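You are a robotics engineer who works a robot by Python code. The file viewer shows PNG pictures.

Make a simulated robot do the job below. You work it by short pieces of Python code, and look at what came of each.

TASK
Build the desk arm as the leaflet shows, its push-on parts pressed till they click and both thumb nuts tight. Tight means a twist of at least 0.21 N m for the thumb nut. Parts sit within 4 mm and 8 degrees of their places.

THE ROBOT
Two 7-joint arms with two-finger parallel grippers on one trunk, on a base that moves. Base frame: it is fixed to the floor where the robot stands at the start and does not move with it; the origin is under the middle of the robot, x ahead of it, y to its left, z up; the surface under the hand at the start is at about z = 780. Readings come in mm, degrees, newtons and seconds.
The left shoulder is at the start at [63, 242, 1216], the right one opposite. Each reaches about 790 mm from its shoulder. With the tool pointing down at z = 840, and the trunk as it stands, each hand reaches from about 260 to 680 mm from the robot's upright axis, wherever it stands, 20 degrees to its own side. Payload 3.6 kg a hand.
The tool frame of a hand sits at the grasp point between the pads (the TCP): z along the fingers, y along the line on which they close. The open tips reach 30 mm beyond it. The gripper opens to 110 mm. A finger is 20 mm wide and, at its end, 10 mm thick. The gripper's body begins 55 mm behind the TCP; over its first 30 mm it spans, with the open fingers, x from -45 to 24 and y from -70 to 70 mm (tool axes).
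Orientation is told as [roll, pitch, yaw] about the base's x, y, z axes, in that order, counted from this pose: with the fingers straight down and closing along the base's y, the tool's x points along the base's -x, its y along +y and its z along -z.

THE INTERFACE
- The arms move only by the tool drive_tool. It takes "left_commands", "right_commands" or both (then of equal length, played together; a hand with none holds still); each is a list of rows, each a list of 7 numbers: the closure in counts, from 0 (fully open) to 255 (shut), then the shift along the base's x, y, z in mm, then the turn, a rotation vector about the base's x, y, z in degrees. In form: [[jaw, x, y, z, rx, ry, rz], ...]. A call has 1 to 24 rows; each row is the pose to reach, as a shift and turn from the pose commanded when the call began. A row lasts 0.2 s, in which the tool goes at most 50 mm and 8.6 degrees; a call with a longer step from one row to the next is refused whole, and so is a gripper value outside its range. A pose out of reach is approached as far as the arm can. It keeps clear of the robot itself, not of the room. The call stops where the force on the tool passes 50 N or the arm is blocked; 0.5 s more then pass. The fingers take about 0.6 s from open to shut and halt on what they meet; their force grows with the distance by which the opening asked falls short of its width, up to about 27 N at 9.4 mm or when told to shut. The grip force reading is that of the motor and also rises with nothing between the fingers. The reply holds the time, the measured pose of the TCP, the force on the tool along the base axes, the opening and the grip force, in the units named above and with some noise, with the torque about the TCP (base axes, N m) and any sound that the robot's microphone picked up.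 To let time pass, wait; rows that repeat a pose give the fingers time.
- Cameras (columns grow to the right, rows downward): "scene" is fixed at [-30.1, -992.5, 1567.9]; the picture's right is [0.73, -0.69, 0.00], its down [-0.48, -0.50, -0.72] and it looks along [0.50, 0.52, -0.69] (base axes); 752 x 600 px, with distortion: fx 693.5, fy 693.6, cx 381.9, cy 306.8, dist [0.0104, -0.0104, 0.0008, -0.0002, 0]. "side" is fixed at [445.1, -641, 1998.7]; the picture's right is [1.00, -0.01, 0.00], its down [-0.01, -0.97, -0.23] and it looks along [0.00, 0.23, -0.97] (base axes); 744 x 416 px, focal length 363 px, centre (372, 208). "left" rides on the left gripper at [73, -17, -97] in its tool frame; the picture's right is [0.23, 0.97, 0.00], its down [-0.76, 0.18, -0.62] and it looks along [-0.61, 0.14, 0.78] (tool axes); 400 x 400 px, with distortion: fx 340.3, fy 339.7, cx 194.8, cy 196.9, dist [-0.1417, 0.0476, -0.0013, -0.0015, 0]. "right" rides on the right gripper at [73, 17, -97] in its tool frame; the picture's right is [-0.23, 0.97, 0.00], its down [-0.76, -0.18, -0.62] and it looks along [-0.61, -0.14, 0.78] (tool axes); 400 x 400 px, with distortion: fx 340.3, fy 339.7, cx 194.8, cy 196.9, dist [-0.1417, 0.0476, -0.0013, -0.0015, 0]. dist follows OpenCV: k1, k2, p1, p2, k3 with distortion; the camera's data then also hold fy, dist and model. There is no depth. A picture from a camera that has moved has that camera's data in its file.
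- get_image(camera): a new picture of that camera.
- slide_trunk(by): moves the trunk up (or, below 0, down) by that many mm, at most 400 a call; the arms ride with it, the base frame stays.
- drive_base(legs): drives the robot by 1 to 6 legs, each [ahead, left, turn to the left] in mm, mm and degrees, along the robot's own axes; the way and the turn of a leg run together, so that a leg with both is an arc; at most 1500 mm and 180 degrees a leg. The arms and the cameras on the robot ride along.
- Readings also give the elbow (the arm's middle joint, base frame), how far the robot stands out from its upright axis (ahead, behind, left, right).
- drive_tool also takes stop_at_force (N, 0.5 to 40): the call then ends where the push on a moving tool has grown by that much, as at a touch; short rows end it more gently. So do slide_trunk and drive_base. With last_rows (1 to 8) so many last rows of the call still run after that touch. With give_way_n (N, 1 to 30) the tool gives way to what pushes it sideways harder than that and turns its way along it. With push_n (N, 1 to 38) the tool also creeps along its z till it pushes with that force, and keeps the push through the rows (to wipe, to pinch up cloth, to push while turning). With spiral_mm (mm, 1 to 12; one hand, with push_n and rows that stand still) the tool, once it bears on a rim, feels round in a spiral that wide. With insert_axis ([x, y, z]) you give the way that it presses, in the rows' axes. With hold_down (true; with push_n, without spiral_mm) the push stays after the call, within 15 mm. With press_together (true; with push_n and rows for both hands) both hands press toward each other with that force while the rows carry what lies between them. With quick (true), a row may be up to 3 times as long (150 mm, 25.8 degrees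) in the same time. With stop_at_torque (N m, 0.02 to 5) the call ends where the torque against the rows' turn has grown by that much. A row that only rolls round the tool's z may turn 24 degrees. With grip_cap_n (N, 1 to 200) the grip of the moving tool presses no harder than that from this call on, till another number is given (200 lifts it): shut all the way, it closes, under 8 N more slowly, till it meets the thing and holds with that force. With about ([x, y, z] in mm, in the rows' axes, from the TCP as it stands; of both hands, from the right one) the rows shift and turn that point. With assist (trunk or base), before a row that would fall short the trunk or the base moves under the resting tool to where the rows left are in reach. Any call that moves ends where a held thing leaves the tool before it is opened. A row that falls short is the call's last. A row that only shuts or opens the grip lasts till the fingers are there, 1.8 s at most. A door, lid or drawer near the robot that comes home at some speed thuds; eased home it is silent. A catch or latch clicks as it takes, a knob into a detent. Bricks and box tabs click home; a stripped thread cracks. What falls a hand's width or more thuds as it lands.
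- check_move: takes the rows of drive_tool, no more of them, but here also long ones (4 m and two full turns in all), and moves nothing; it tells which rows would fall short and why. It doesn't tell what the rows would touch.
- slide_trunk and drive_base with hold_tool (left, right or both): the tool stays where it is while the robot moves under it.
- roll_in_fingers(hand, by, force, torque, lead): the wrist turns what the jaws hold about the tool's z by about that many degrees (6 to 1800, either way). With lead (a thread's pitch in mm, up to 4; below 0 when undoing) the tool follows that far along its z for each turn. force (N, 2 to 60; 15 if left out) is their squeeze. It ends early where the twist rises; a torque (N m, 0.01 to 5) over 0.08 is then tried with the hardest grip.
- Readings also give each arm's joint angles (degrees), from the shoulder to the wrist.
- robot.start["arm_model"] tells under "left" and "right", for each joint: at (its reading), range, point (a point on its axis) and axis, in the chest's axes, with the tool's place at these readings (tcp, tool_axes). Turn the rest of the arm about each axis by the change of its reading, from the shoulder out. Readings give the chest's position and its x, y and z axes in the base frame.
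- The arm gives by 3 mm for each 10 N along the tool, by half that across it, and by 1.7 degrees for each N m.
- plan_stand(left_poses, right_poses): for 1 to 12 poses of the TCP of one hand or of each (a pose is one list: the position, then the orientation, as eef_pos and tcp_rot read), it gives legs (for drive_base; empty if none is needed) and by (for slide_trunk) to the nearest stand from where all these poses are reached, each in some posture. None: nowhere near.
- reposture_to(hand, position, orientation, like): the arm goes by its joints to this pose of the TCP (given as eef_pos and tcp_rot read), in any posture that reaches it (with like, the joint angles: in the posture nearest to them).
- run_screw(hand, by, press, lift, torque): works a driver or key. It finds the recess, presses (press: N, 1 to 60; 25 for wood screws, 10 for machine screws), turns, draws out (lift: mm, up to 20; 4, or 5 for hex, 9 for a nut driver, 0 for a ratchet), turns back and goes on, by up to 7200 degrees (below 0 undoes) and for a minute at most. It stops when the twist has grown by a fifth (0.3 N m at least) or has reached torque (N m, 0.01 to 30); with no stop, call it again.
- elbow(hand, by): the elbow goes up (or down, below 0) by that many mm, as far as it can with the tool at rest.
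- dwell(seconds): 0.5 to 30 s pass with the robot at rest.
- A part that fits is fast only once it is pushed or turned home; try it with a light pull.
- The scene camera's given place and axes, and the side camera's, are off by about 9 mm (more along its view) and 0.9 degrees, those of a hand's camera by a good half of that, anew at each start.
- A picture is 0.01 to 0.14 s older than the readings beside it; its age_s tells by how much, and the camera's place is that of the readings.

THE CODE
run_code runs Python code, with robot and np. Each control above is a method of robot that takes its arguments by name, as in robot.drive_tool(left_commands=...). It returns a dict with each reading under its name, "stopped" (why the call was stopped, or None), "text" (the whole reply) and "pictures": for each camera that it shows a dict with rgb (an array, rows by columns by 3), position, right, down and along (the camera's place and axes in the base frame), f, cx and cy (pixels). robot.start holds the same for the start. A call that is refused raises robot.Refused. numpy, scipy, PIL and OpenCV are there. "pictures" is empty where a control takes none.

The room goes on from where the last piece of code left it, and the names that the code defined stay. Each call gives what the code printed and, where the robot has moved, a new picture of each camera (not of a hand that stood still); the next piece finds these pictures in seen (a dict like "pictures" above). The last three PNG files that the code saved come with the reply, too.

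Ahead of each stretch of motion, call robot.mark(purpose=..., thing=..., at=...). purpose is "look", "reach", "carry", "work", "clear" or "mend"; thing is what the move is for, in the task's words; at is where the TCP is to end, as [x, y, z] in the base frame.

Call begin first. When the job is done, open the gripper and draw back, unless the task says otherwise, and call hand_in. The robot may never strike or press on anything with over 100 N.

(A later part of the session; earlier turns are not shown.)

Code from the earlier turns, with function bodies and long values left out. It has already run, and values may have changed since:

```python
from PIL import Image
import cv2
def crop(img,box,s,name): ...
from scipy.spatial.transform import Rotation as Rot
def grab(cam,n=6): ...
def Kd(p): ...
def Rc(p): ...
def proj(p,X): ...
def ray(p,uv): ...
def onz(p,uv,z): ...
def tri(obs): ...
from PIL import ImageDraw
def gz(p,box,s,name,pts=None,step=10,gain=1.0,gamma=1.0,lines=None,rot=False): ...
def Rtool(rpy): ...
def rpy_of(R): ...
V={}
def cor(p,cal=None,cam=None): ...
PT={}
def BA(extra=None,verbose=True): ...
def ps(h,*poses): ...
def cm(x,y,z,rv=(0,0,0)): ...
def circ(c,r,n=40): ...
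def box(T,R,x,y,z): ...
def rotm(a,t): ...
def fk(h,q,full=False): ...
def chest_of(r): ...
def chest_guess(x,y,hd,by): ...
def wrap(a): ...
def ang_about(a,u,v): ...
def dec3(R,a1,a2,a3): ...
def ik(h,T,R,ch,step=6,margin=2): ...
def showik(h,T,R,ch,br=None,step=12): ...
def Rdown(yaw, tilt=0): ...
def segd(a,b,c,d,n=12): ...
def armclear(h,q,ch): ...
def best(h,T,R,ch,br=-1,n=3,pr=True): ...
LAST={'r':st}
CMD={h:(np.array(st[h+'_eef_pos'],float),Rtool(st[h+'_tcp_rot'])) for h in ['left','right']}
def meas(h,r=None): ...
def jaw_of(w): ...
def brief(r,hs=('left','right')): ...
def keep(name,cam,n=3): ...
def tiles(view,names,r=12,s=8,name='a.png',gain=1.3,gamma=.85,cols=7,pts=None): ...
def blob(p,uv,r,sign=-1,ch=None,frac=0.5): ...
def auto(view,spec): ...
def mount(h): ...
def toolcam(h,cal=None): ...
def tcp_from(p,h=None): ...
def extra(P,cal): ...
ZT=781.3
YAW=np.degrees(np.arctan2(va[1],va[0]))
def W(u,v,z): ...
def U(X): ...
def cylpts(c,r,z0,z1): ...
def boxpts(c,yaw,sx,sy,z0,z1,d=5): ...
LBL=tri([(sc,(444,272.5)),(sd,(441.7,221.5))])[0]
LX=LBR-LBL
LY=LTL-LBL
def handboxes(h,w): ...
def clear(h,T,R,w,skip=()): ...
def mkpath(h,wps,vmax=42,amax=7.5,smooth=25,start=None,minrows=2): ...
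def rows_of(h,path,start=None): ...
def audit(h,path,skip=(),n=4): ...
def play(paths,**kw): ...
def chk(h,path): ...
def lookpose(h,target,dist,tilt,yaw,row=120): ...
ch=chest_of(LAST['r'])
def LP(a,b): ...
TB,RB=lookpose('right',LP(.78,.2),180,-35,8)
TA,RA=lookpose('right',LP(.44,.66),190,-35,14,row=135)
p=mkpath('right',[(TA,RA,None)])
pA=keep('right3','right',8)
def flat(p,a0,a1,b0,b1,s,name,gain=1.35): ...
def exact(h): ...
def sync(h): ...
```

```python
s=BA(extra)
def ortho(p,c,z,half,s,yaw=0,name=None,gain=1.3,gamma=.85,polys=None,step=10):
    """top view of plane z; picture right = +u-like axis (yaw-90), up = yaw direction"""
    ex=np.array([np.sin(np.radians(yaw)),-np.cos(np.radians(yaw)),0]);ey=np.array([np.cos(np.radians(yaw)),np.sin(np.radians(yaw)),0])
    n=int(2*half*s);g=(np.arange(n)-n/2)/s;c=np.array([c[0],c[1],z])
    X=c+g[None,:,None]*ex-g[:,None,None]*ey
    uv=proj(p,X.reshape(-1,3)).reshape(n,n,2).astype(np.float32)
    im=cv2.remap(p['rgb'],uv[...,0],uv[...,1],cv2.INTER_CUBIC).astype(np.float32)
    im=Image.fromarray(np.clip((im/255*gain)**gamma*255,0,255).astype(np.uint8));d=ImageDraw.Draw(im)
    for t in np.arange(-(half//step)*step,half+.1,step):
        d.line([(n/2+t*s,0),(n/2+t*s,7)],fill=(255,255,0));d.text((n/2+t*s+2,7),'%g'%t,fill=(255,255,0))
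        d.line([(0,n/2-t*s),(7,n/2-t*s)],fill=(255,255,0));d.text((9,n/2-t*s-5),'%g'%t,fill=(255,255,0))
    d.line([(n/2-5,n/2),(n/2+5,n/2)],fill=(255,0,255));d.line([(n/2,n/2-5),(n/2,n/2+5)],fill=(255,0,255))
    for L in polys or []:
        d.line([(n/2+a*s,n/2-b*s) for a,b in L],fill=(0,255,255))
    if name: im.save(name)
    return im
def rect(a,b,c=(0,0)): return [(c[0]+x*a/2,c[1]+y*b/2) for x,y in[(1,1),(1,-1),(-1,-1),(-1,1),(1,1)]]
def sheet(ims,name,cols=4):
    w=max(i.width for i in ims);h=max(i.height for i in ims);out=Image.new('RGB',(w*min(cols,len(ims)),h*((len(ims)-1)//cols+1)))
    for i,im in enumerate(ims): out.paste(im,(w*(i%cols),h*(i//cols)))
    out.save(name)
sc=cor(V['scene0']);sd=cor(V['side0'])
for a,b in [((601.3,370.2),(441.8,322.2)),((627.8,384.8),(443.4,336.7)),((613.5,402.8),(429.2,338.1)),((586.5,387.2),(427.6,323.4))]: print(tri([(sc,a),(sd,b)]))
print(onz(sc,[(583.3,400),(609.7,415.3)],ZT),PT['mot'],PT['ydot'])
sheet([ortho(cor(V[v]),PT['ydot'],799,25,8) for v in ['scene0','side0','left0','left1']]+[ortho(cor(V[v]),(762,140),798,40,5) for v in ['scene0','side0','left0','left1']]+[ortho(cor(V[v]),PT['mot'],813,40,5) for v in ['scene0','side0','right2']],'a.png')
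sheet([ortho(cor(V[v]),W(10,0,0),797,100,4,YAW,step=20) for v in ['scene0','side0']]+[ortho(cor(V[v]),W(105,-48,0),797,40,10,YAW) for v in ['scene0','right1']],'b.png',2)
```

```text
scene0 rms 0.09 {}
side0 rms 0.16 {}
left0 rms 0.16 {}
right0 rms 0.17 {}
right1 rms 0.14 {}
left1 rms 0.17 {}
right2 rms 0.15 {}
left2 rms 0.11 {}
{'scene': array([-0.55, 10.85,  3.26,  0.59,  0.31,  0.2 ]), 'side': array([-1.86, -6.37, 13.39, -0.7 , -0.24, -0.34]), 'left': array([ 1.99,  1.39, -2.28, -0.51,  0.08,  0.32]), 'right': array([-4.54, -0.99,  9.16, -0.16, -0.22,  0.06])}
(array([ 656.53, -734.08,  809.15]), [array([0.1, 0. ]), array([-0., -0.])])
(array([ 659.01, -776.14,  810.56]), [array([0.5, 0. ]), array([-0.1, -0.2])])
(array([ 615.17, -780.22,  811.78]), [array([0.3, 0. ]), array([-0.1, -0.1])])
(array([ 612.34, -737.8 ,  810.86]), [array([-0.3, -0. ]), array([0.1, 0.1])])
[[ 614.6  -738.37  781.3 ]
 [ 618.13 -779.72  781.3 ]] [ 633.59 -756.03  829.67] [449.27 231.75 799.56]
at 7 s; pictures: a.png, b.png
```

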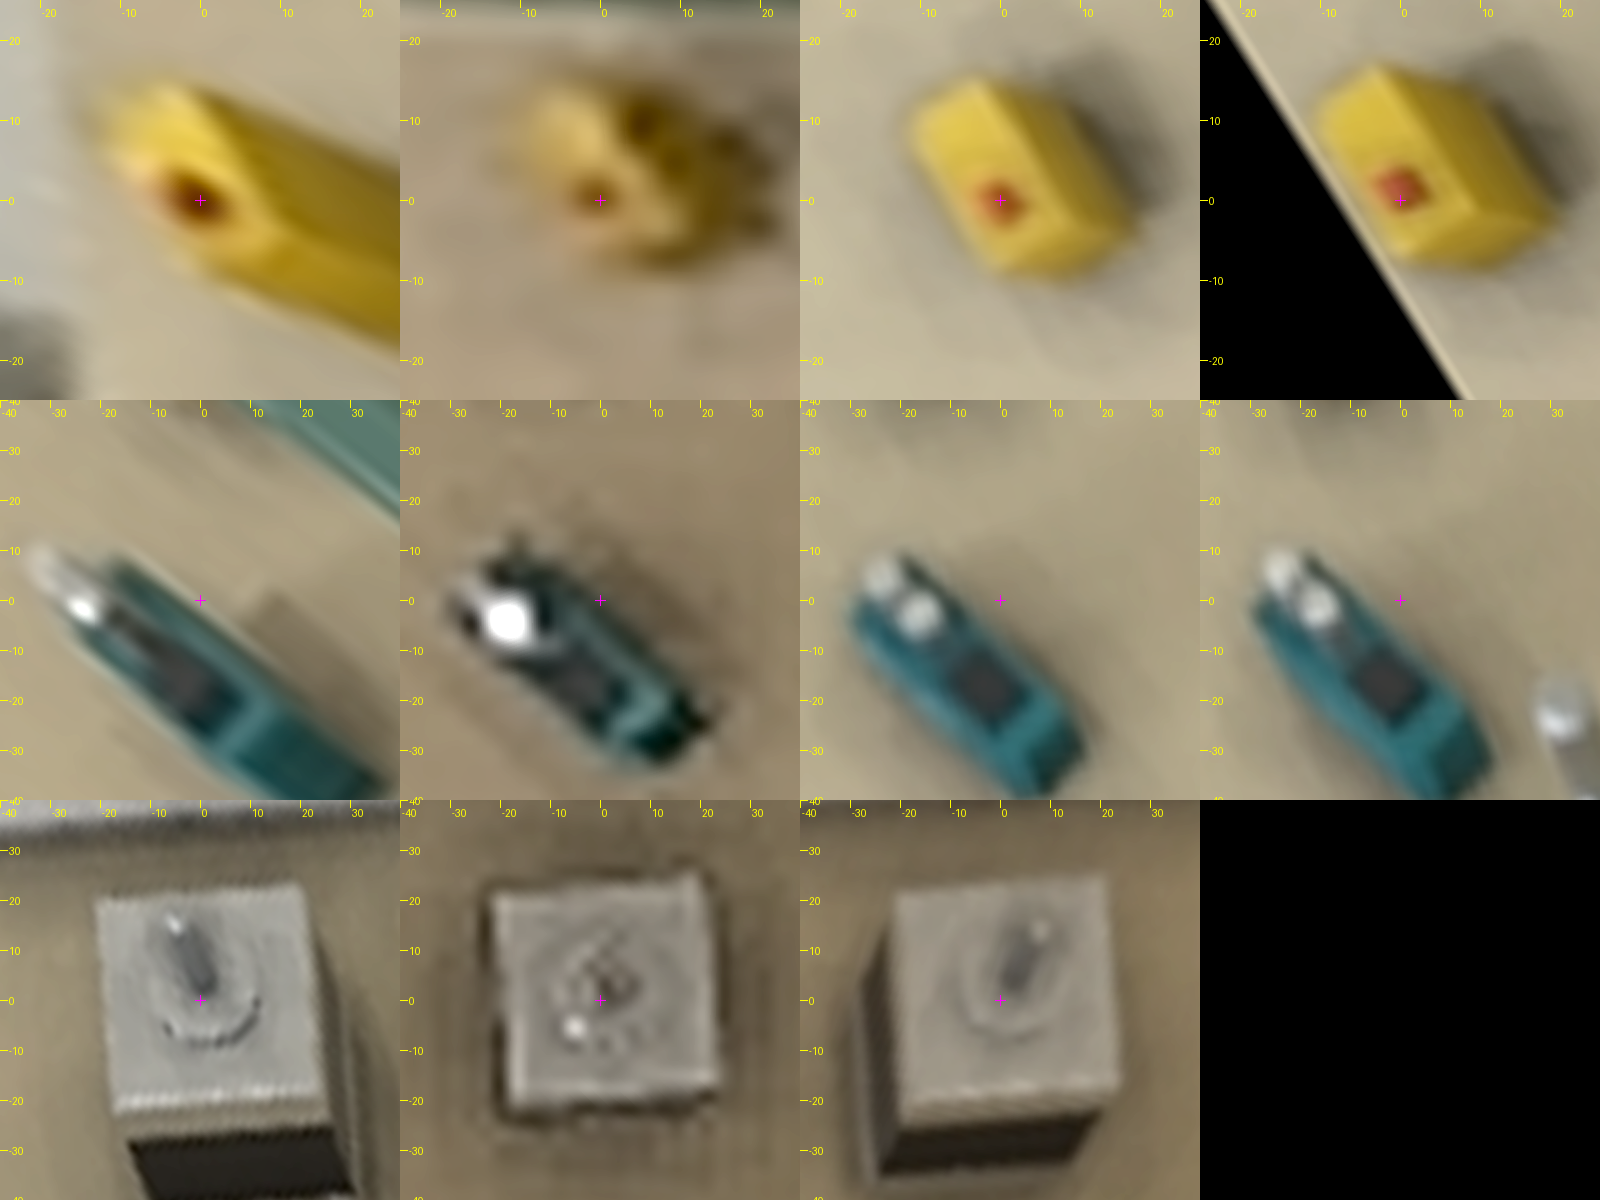

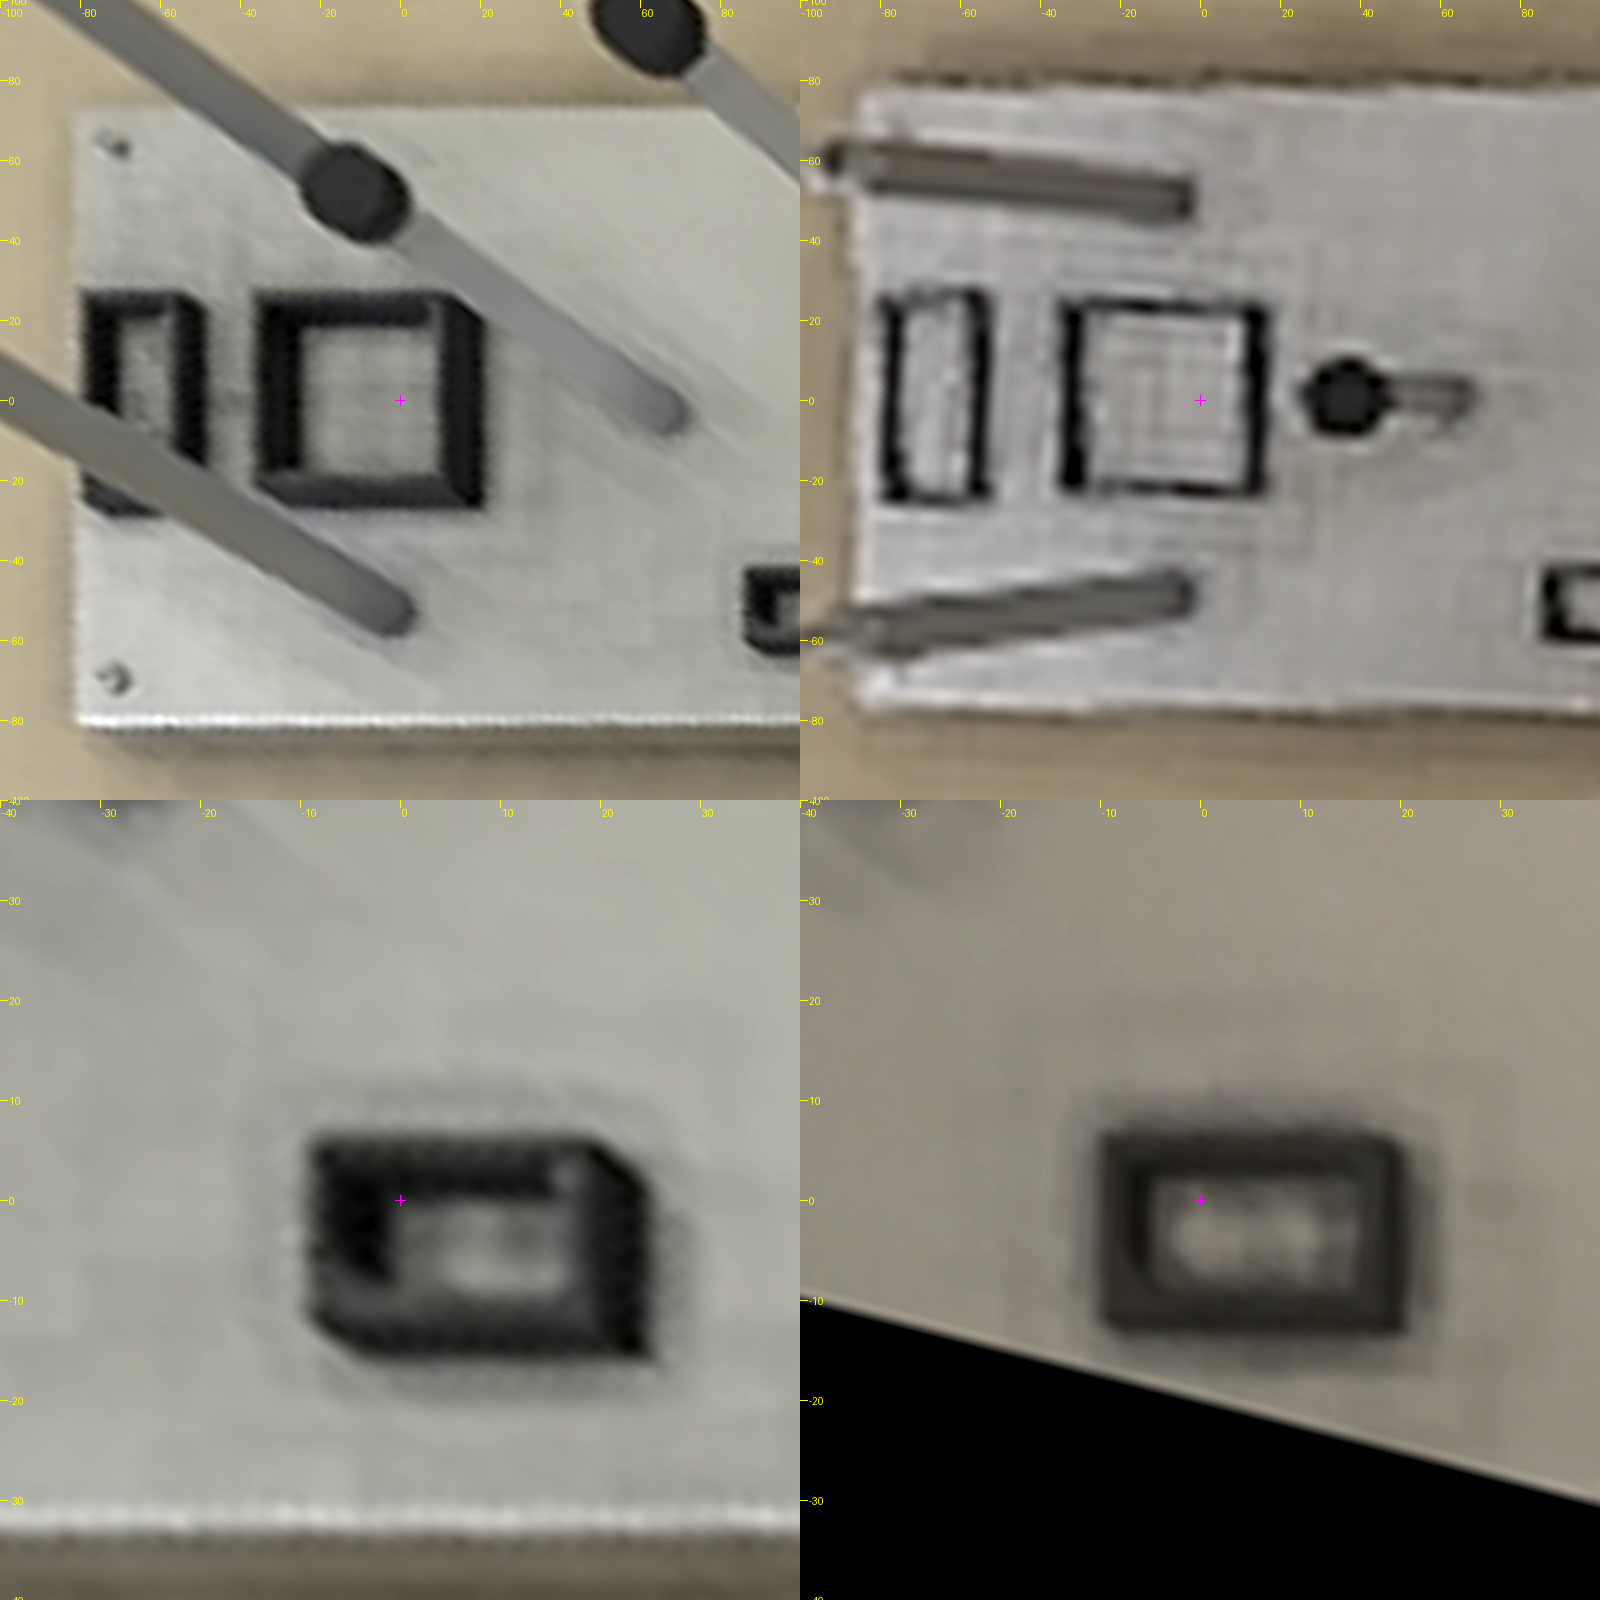

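```python
def chest_guess(x,y,hd,by=-110):
    Rz=rotm([0,0,1],np.radians(hd));p=np.radians(7-by*6.1/110)
    return np.array([x,y,0])+Rz@np.array([45-0.327*by,0,1218+by]),Rz@rotm([0,1,0],p)
def Tof(G,R,d): return np.array(G,float)-d*R[:,2]
ch=chest_of(LAST['r']);ch2=chest_guess(70,-30,0)
def rng(h,T,R,ch,br=-1,psis=(30,48,66,84,102)):
    o=best(h,T,R,ch,br,pr=False)
    print(h,np.round(T),'psi',[int(x[0]) for x in o][:1],[int(x[0]) for x in o][-1:])
    for x in o:
        if x[0] in psis: print('    ',x[0],x[1].round(0),x[2].round(0),'m%.0f c%.0f'%(x[3],x[4]))
rng('left',[452,234,819],Rdown(-59),ch)
rng('left',W(110.3,-51.3,38),Rdown(4),ch)
rng('left',Tof([750,149,792],Rdown(130,30),22),Rdown(130,30),ch2)
rng('left',Tof(W(-57,0,11),Rdown(94,30),22),Rdown(94,30),ch2)
rng('left',Tof([607,157,850],Rdown(94,52),18),Rdown(94,52),ch2)
rng('left',Tof(W(0,-50,60),Rdown(94,52),18),Rdown(94,52),ch2)
rng('right',Tof([635,-757,803],Rdown(94,50),18),Rdown(94,50),ch)
rng('right',Tof(W(0,0,22),Rdown(94,50),18),Rdown(94,50),ch2,psis=(30,36,42,48,54))
```

```text
left [452 234 819] psi [18] [126]
     30 [-24. 135.  -7. 125. 108. -34.  -8.] [ 327.  310. 1259.] m12 c191
     48 [-23. 119.   1. 125. 104. -53.  -1.] [ 285.  357. 1211.] m19 c191
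     66 [-29. 104.  16. 125. 103. -73.   5.] [ 249.  386. 1148.] m19 c191
     84 [ 59.  85. -64. 125. 105. -93.   9.] [ 220.  394. 1076.] m19 c191
     102 [  14.   71.  -10.  125.  108. -115.   15.] [ 202.  379. 1000.] m19 c150
left [ 364. -305.  829.] psi [72] [132]
     84 [  99.  -18. -103.   97.  113.  -94.  147.] [ 458.  -38. 1079.] m5 c-3
     102 [  86.  -16.  -95.   97.  111. -112.  154.] [ 450.  -28. 1017.] m7 c-17
left [743. 157. 811.] psi [42] [72]
     48 [ 113.   26. -137.   69.  148.  -32.  152.] [ 459.  330. 1131.] m10 c135
     66 [ 104.   32. -118.   69.  125.  -42.  167.] [ 449.  355. 1094.] m5 c135
left [ 403. -123.  821.] psi [24] [174]
     30 [ 134.  -16. -138.  120.   20.  -17.  -66.] [ 434.  110. 1237.] m7 c109
     48 [ 123.   -5. -130.  120.   54.  -28. -105.] [ 466.  162. 1192.] m17 c109
     66 [ 111.    4. -120.  120.   67.  -43. -121.] [ 482.  207. 1131.] m24 c109
     84 [  97.   10. -109.  120.   73.  -59. -129.] [ 479.  238. 1062.] m24 c109
     102 [  82.   13.  -96.  120.   76.  -75. -135.] [459. 254. 990.] m24 c109
left [606. 171. 861.] psi [36] [168]
     84 [ 89.  58. -94.  93. 150. -58. 119.] [ 355.  460. 1056.] m14 c206
     102 [ 67.  55. -62.  93. 136. -71. 133.] [339. 453. 997.] m28 c147
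left [ 357. -180.  862.] psi [36] [174]
     48 [ 123.  -11. -129.  126.    6.  -41.  -51.] [ 460.  132. 1189.] m12 c104
     66 [ 110.   -2. -122.  126.   22.  -42.  -79.] [ 480.  178. 1128.] m18 c104
     84 [  97.    5. -112.  126.   36.  -48. -102.] [ 480.  214. 1057.] m18 c104
     102 [  82.   10. -101.  126.   47.  -58. -120.] [459. 236. 984.] m18 c104
right [ 634. -743.  815.] psi [24] [174]
     30 [-62. 141.  20.  71.  93. -71. -30.] [ 417. -589. 1139.] m4 c121
     48 [ 111.   48. -141.   71.   85.  -84.  -30.] [ 394. -618. 1111.] m6 c123
     66 [  98.   54. -116.   71.   76.  -95.  -32.] [ 372. -637. 1074.] m31 c122
     84 [  81.   56.  -87.   71.   67. -105.  -36.] [ 354. -642. 1031.] m59 c117
     102 [  64.   53.  -58.   71.   56. -112.  -42.] [ 341. -634.  987.] m52 c109
right [ 407. -177.  824.] psi [30] [78]
     30 [ 128.  -18. -142.  117.  138.  -88.   39.] [ 444. -156. 1204.] m5 c61
     36 [ 124.  -15. -140.  117.  138.  -95.   44.] [ 455. -175. 1191.] m7 c49
     42 [ 121.  -11. -137.  117.  137. -101.   48.] [ 464. -193. 1177.] m10 c38
     48 [ 118.   -7. -134.  117.  138. -108.   53.] [ 472. -211. 1161.] m13 c24
     54 [ 114.   -4. -131.  117.  139. -116.   58.] [ 478. -228. 1144.] m16 c10
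at 7 s; pictures: none, as the robot has not moved
```

```python
for s_ in [(60,30,0),(50,80,0),(40,80,10)]:
    ch2=chest_guess(*s_);print('=====',s_)
    rng('right',Tof(W(0,0,22),Rdown(94,50),18),Rdown(94,50),ch2,psis=(30,42,54))
    rng('right',[452,234,819],Rdown(-59),ch2,psis=(30,48,66,84))
    rng('right',W(110.3,-51.3,38),Rdown(4),ch2,psis=(30,48,66,84))
    rng('left',Tof([750,149,792],Rdown(130,30),22),Rdown(130,30),ch2)
```

```text
===== (60, 30, 0)
right [ 407. -177.  824.] psi [36] [78]
     42 [ 121.   -0. -141.  124.  129. -102.   48.] [ 464. -191. 1179.] m6 c39
     54 [ 114.    7. -135.  124.  131. -117.   57.] [ 470. -230. 1145.] m12 c11
right [452 234 819] psi [] []
right [ 364. -305.  829.] psi [] []
left [743. 157. 811.] psi [42] [60]
     48 [ 111.   18. -136.   64.  145.  -33.  160.] [ 463.  348. 1124.] m11 c135
===== (50, 80, 0)
right [ 407. -177.  824.] psi [48] [72]
     54 [ 115.   17. -138.  127.  125. -120.   55.] [ 452. -236. 1145.] m9 c12
right [452 234 819] psi [126] [144]
right [ 364. -305.  829.] psi [-30] [126]
     30 [-13. 132. -20. 138.  90. -33.  60.] [ 264. -399. 1274.] m6 c51
     48 [ -3. 117. -20. 138.  94. -53.  61.] [ 214. -444. 1223.] m6 c51
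     66 [ 18. 102. -32. 138.  98. -74.  63.] [ 170. -470. 1157.] m6 c51
     84 [ 123.   98. -129.  138.  103.  -95.   67.] [ 137. -474. 1080.] m6 c51
     84 [-57.  82.  51. 138. 103. -95.  67.] [ 137. -474. 1080.] m6 c51
left [743. 157. 811.] psi [42] [54]
     48 [ 109.   10. -134.   57.  145.  -35.  164.] [ 461.  357. 1113.] m8 c135
===== (40, 80, 10)
right [ 407. -177.  824.] psi [54] [72]
     54 [ 116.   30. -143.  134.  122. -120.   60.] [ 478. -230. 1142.] m4 c9
right [452 234 819] psi [30] [144]
     30 [ 130.  -20. -138.   88.  145.  -48.  159.] [ 420.   30. 1212.] m3 c129
right [ 364. -305.  829.] psi [-30] [126]
     30 [  8. 127. -48. 140.  86. -34.  56.] [ 259. -392. 1274.] m4 c51
     48 [ 33. 118. -61. 140.  92. -54.  56.] [ 202. -429. 1224.] m4 c51
     66 [ 70. 113. -87. 140.  97. -74.  57.] [ 154. -448. 1156.] m4 c51
     84 [ 109.  116. -115.  140.  102.  -95.   61.] [ 119. -447. 1079.] m4 c51
left [743. 157. 811.] psi [] []
at 7 s; pictures: none, as the robot has not moved
```

```python
def summ(h,T,R,ch,br=-1):
    o=best(h,T,R,ch,br,pr=False);o=[x for x in o if 20<=x[0]<=110]
    if not o: return 'none'
    return 'psi%d..%d '%(o[0][0],o[-1][0])+' '.join('%d:m%.0f/c%.0f'%(x[0],x[3],x[4]) for x in o if x[0] in(30,42,54,66,78,90))
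for s_ in [(70,-158,-30),(70,-158,-45),(70,-250,-15),(70,-250,-30),(70,-330,0),(70,-330,-15),(40,-330,-15),(70,-380,0)]:
    c=chest_guess(*s_);print(s_,'yplace',summ('left',W(110.3,-51.3,38),Rdown(4),c))
    for R in (Rdown(130,30),Rdown(-50,-15)): print('        tealpick',summ('left',Tof([750,149,792],R,22),R,c))
for s_ in [(70,-30,0,-110),(70,-30,0,-30),(100,-30,0,0),(100,-10,0,-30),(70,-60,10,-30),(100,-60,10,-30),(100,-60,20,-30),(100,-100,30,-30)]:
    c=chest_guess(*s_);print(s_,'motor',summ('right',Tof(W(0,0,22),Rdown(94,50),18),Rdown(94,50),c))
c=chest_guess(70,-30,0)
for R,G in [(Rdown(-50,-15),[750,149,792]),(Rdown(-86,-15),W(-57,0,11)),(Rdown(40,0),[750,149,792]),(Rdown(130,30),[750,149,792])]: print(summ('left',Tof(G,R,22),R,c),'|',summ('left',Tof(G,R,22),R,c,1))
```

```text
(70, -158, -30) yplace psi24..66 30:m11/c47 42:m11/c45 54:m6/c42 66:m3/c26
        tealpick psi24..108 54:m17/c133 66:m30/c133 78:m14/c133 78:m13/c133 90:m16/c132
        tealpick psi36..108 42:m18/c117 54:m31/c117 66:m40/c116 78:m37/c114 90:m52/c112
(70, -158, -45) yplace psi96..108 
        tealpick psi24..108 54:m11/c107 66:m25/c107 78:m25/c107 90:m21/c107 90:m9/c107
        tealpick psi36..108 42:m16/c107 54:m28/c107 66:m34/c107 78:m31/c107 90:m28/c103 90:m9/c104
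(70, -250, -15) yplace psi24..90 30:m11/c47 42:m14/c44 54:m13/c38 66:m10/c23 78:m7/c-1 90:m4/c-25
        tealpick psi24..108 54:m2/c122 54:m3/c122 66:m16/c122 78:m27/c122 90:m30/c120
        tealpick psi42..108 42:m5/c101 54:m3/c101 54:m8/c101 66:m28/c100 78:m37/c98 90:m45/c95
(70, -250, -30) yplace none
        tealpick psi24..108 54:m2/c96 66:m15/c96 78:m11/c96 78:m18/c96 90:m4/c96 90:m33/c96
        tealpick psi42..108 42:m7/c96 54:m19/c96 66:m29/c96 78:m3/c95 78:m27/c95 90:m45/c90
(70, -330, 0) yplace psi24..108 30:m11/c45 42:m13/c39 54:m13/c31 66:m13/c20 78:m13/c6 90:m13/c-10
        tealpick none
        tealpick none
(70, -330, -15) yplace none
        tealpick psi66..108 66:m3/c89 78:m14/c87 90:m25/c85
        tealpick psi54..108 54:m6/c69 66:m17/c68 78:m28/c65 90:m35/c61
(40, -330, -15) yplace psi30..108 30:m2/c48 42:m4/c44 54:m4/c36 66:m4/c24 78:m4/c-0 90:m4/c-19
        tealpick none
        tealpick none
(70, -380, 0) yplace psi24..108 30:m6/c46 42:m6/c40 54:m6/c31 66:m6/c19 78:m6/c7 90:m6/c-8
        tealpick none
        tealpick none
(70, -30, 0, -110) motor psi30..78 30:m5/c61 42:m10/c38 54:m16/c10 66:m21/c-16 78:m9/c-43
(70, -30, 0, -30) motor psi48..84 54:m9/c24 66:m16/c1 78:m20/c-15
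(100, -30, 0, 0) motor psi54..90 54:m5/c29 66:m13/c6 78:m21/c-13 90:m5/c-23
(100, -10, 0, -30) motor psi48..84 54:m7/c25 66:m14/c-0 78:m22/c-24
(70, -60, 10, -30) motor psi48..84 54:m8/c25 66:m16/c0 78:m24/c-25
(100, -60, 10, -30) motor psi48..90 54:m7/c32 66:m14/c6 78:m22/c-20 90:m4/c-47
(100, -60, 20, -30) motor psi54..90 54:m4/c45 66:m12/c21 78:m21/c-4 90:m11/c-27
(100, -100, 30, -30) motor psi54..96 54:m4/c56 66:m12/c36 78:m21/c14 90:m19/c-6
psi42..108 42:m6/c119 54:m18/c120 66:m30/c120 78:m43/c120 90:m48/c119 | psi42..108 42:m6/c119 54:m18/c120 66:m30/c120 78:m31/c120 90:m33/c119
psi30..108 30:m3/c61 42:m9/c61 54:m14/c61 66:m19/c61 78:m23/c61 90:m25/c61 | psi30..78 30:m3/c61 42:m9/c61 54:m14/c61 66:m10/c61 78:m4/c61
psi42..108 42:m6/c95 54:m18/c95 66:m28/c95 78:m31/c94 90:m31/c93 | psi36..108 42:m8/c95 54:m20/c95 66:m29/c95 78:m28/c95 90:m26/c93
psi42..72 42:m4/c135 54:m14/c135 66:m5/c135 | psi42..108 42:m4/c135 54:m16/c135 66:m29/c135 78:m43/c135 90:m58/c135
at 7 s; pictures: none, as the robot has not moved
```

```python
sync('left');sync('right')
Rm=Rdown(94,50);Gm=np.array([635.5,-757,805.3]);Tm=Tof(Gm,Rm,18)
pr=mkpath('right',[([640,-660,965],Rdown(50,5),85),(Tm+[0,22,50],Rm,66)])
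pl=mkpath('left',[([475,110,1040],Rdown(-40),70),([452.5,234,872],Rdown(-59),46)])
audit('right',pr);audit('left',pl);chk('right',pr);chk('left',pl)
```

```text
right 18 rows; clearance [('motor', (24.9, 'tip1', 17)), ('leaflet', (40.2, 'tip-1', 0)), ('grey', (57.9, 'tip1', 17)), ('table', (58.6, 'tip-1', 17))]
left 15 rows; clearance [('purple', (54.3, 'tip-1', 13)), ('table', (60.7, 'tip-1', 14)), ('rodB', (82.6, 'tip-1', 2)), ('rack', (112.7, 'tip1', 13))]
check: every row is in reach
check: every row is in reach
at 7 s; pictures: scene, side
```

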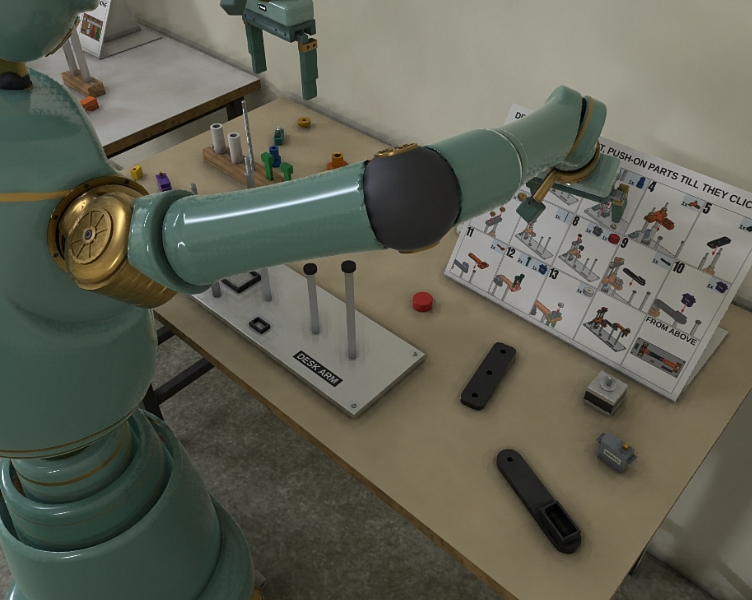

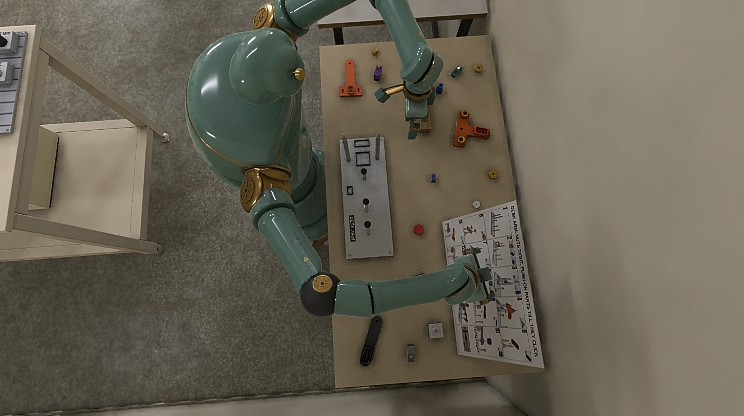

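```python
robot.mark(purpose='reach',thing='stepper motor and yellow switch',at=(Tm+[0,22,50]).round().tolist())
r=play({'right':pr,'left':pl})
pl_=keep('left4','left');pr_=keep('right4','right')
for h in ['left','right']:
    T,R=tcp_from(V[h+'4']);print(h,T,T-CMD[h][0],T-meas(h)[0],np.degrees(Rot.from_matrix(R@CMD[h][1].T).as_rotvec()))
sheet([ortho(pl_,(452.5,234),798.5,25,16,-59,polys=[rect(22,11)],step=5),ortho(pr_,Gm,810.8,40,10,4,polys=[rect(42,42)],step=5),gz(pl_,(0,0,400,400),2,None,step=20),gz(pr_,(0,0,400,400),2,None,step=20,gain=1.4)],'a.png',2)
```

```text
right pos [633.3, -722.0, 862.8] rot [0.5, 49.8, 94.2] F [-1.3, -0.6, -0.7] Tq [0.02, 0.02, -0.01] w 65.8 g 0.0 
   q [-55.0, 137.0, 24.3, 78.5, 94.4, -82.7, -28.0] elb [399.7, -604.5, 1169.1]
left pos [454.6, 233.5, 870.8] rot [-0.1, -0.1, -59.2] F [-0.4, 1.2, 0.2] Tq [-0.01, 0.01, 0.0] w 45.9 g 0.1 
   q [96.2, 86.9, -91.9, 126.4, 115.4, -100.0, 11.5] elb [215.3, 393.8, 1098.7]
   t 11.0 stopped None chest [151.4, -157.1, 1109.0] {"left joints allow a turn about the tool's z of": [180.0, -160.0], "right joints allow a turn about the tool's z of": [200.0, -140.0]}
left [454.78 232.73 871.06] [ 2.28 -1.27 -0.94] [ 0.18 -0.77  0.26] [-0.12  0.06 -0.02]
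right [ 634.87 -723.06  863.62] [0. 0. 0.] [ 1.57 -1.06  0.82] [0. 0. 0.]
at 11 s; pictures: scene, right, left, side, a.png
```

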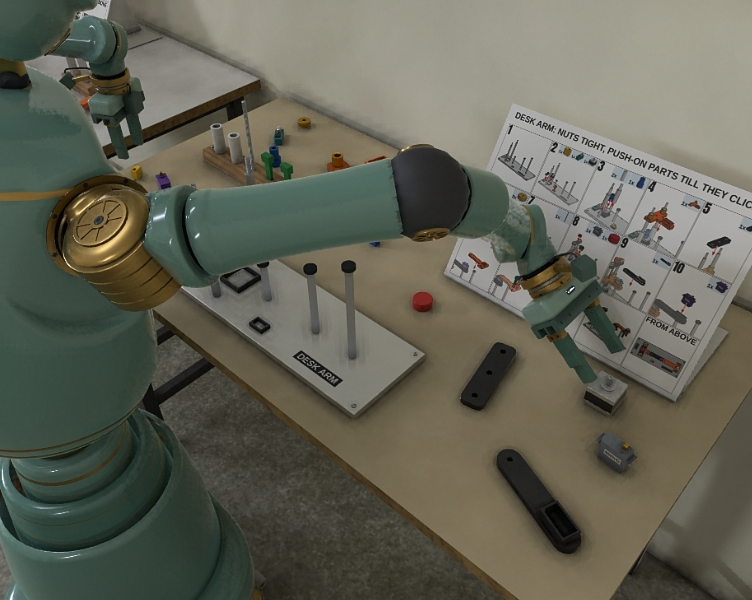

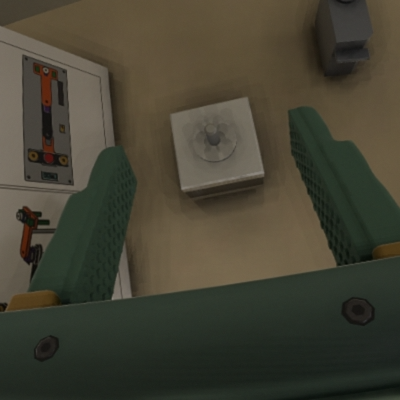

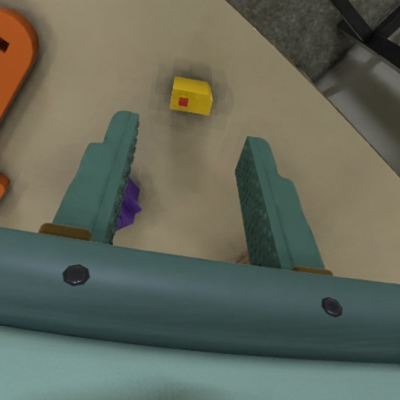

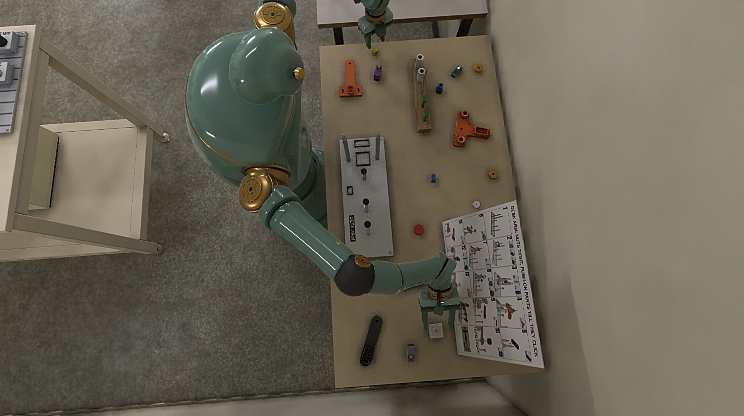

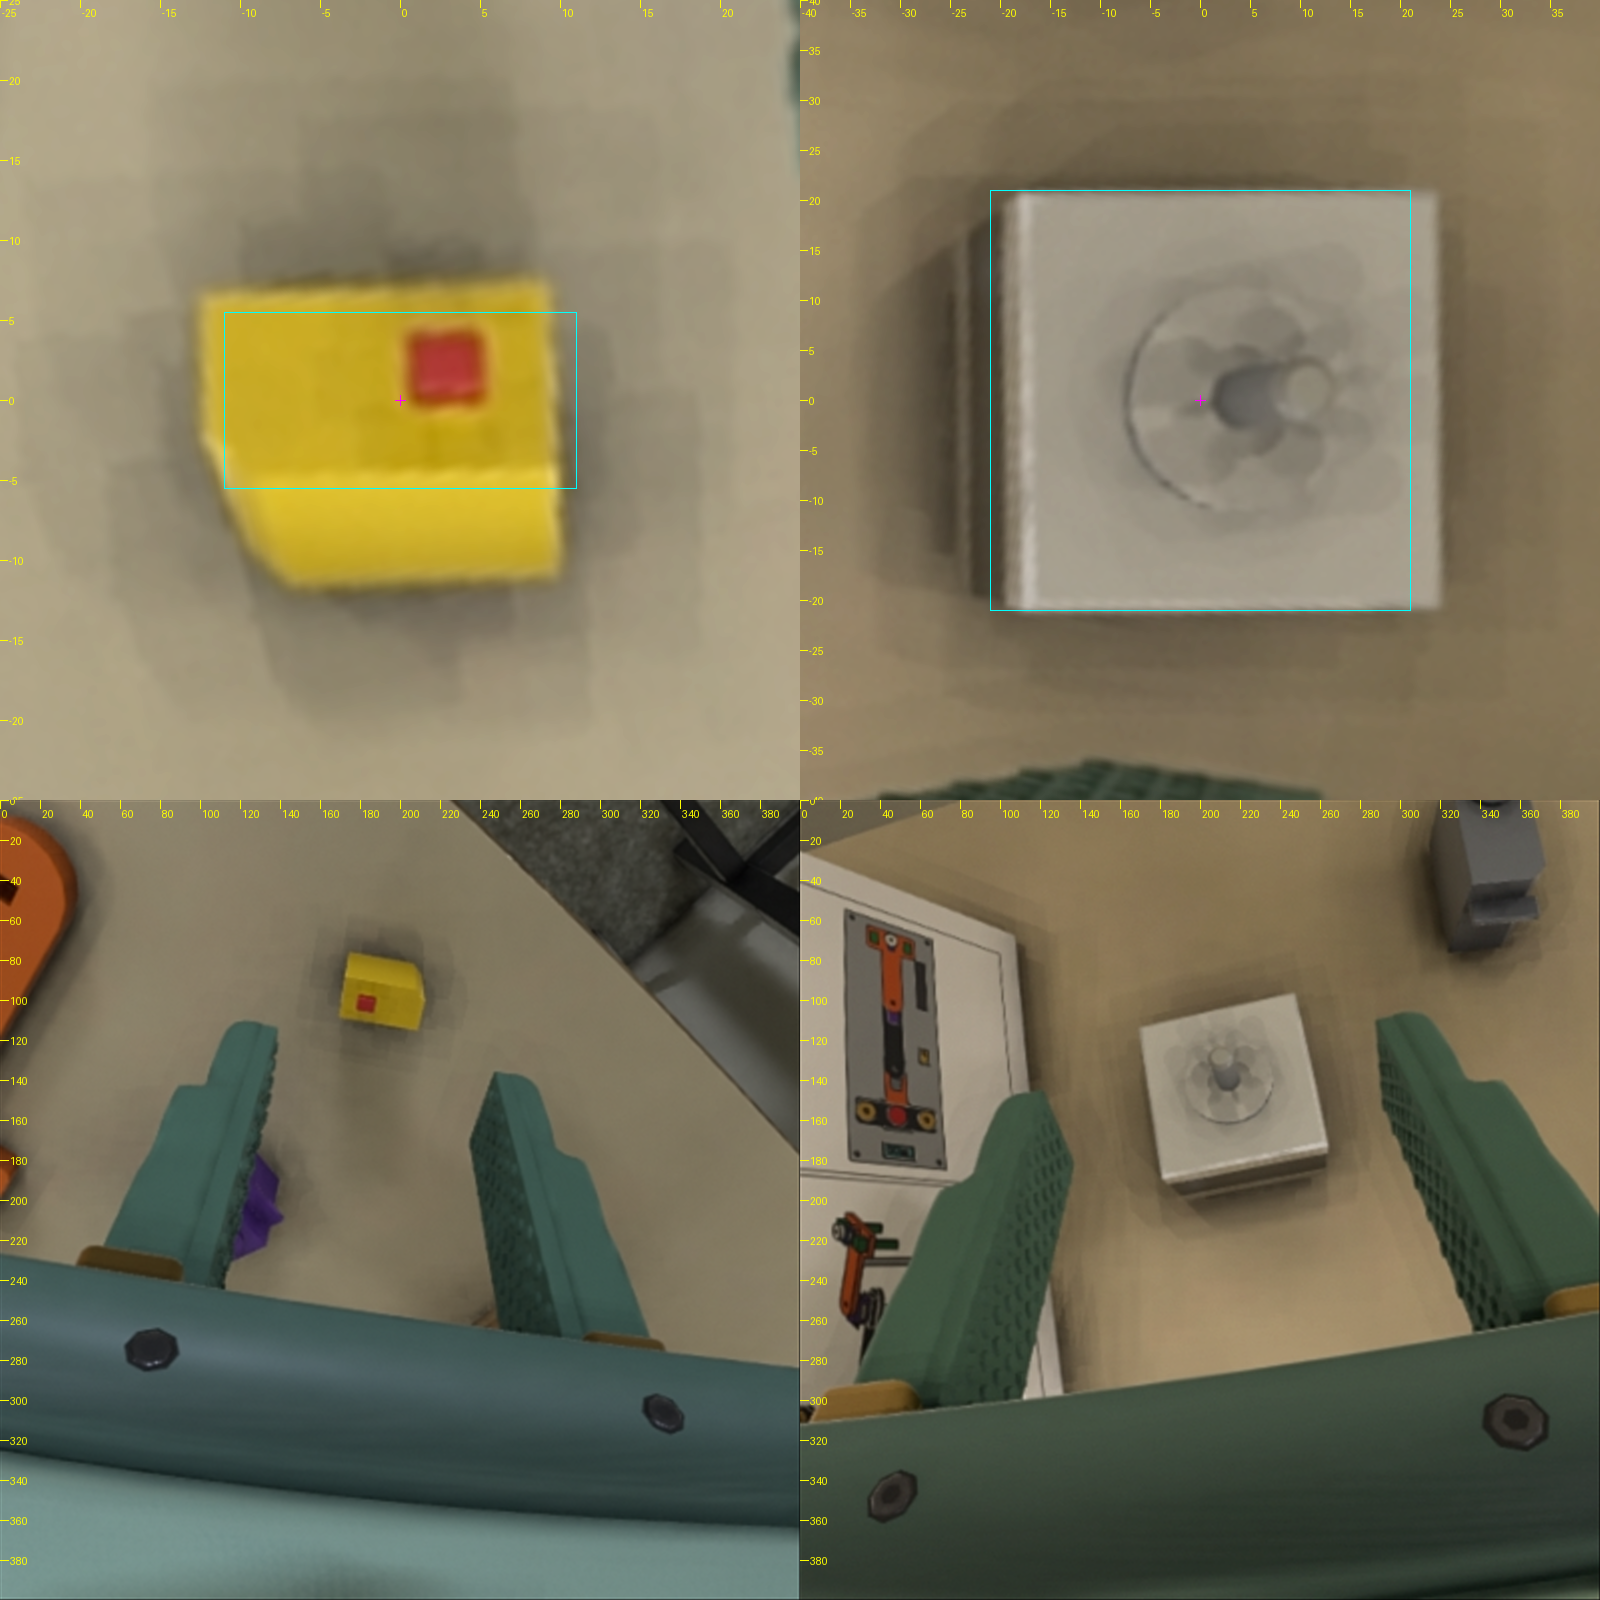

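```python
def fingpts(h,w): return proj(toolcam(h),[[sx*9.5,sy*w/2,30] for sy in(-1,1) for sx in(1,-1)])
def zt(p,uvs,r=10,s=15,gain=1.4,gamma=.8):
    return [gz(p,(round(c[0])-r,round(c[1])-r,round(c[0])+r,round(c[1])+r),s,None,step=5,gain=gain,gamma=gamma,pts=[c]) for c in uvs]
print(fingpts('left',45.9),fingpts('right',65.8))
sheet(zt(pl_,list(fingpts('left',45.9))+[(183,101)])+zt(pr_,list(fingpts('right',65.8))+[(211,130)])+zt(pr_,[(170,114),(247,97),(263,171),(181,189),(107,67)]),'a.png',5)
flat(pr_,.58,1,0,.35,9,'b.png',1.5)
```

```text
[[140.04 113.74]
 [134.59 152.06]
 [246.17 135.23]
 [233.53 170.53]] [[122.36 143.76]
 [137.7  180.84]
 [286.98 109.73]
 [290.29 151.67]]
at 11 s; pictures: a.png, b.png
```

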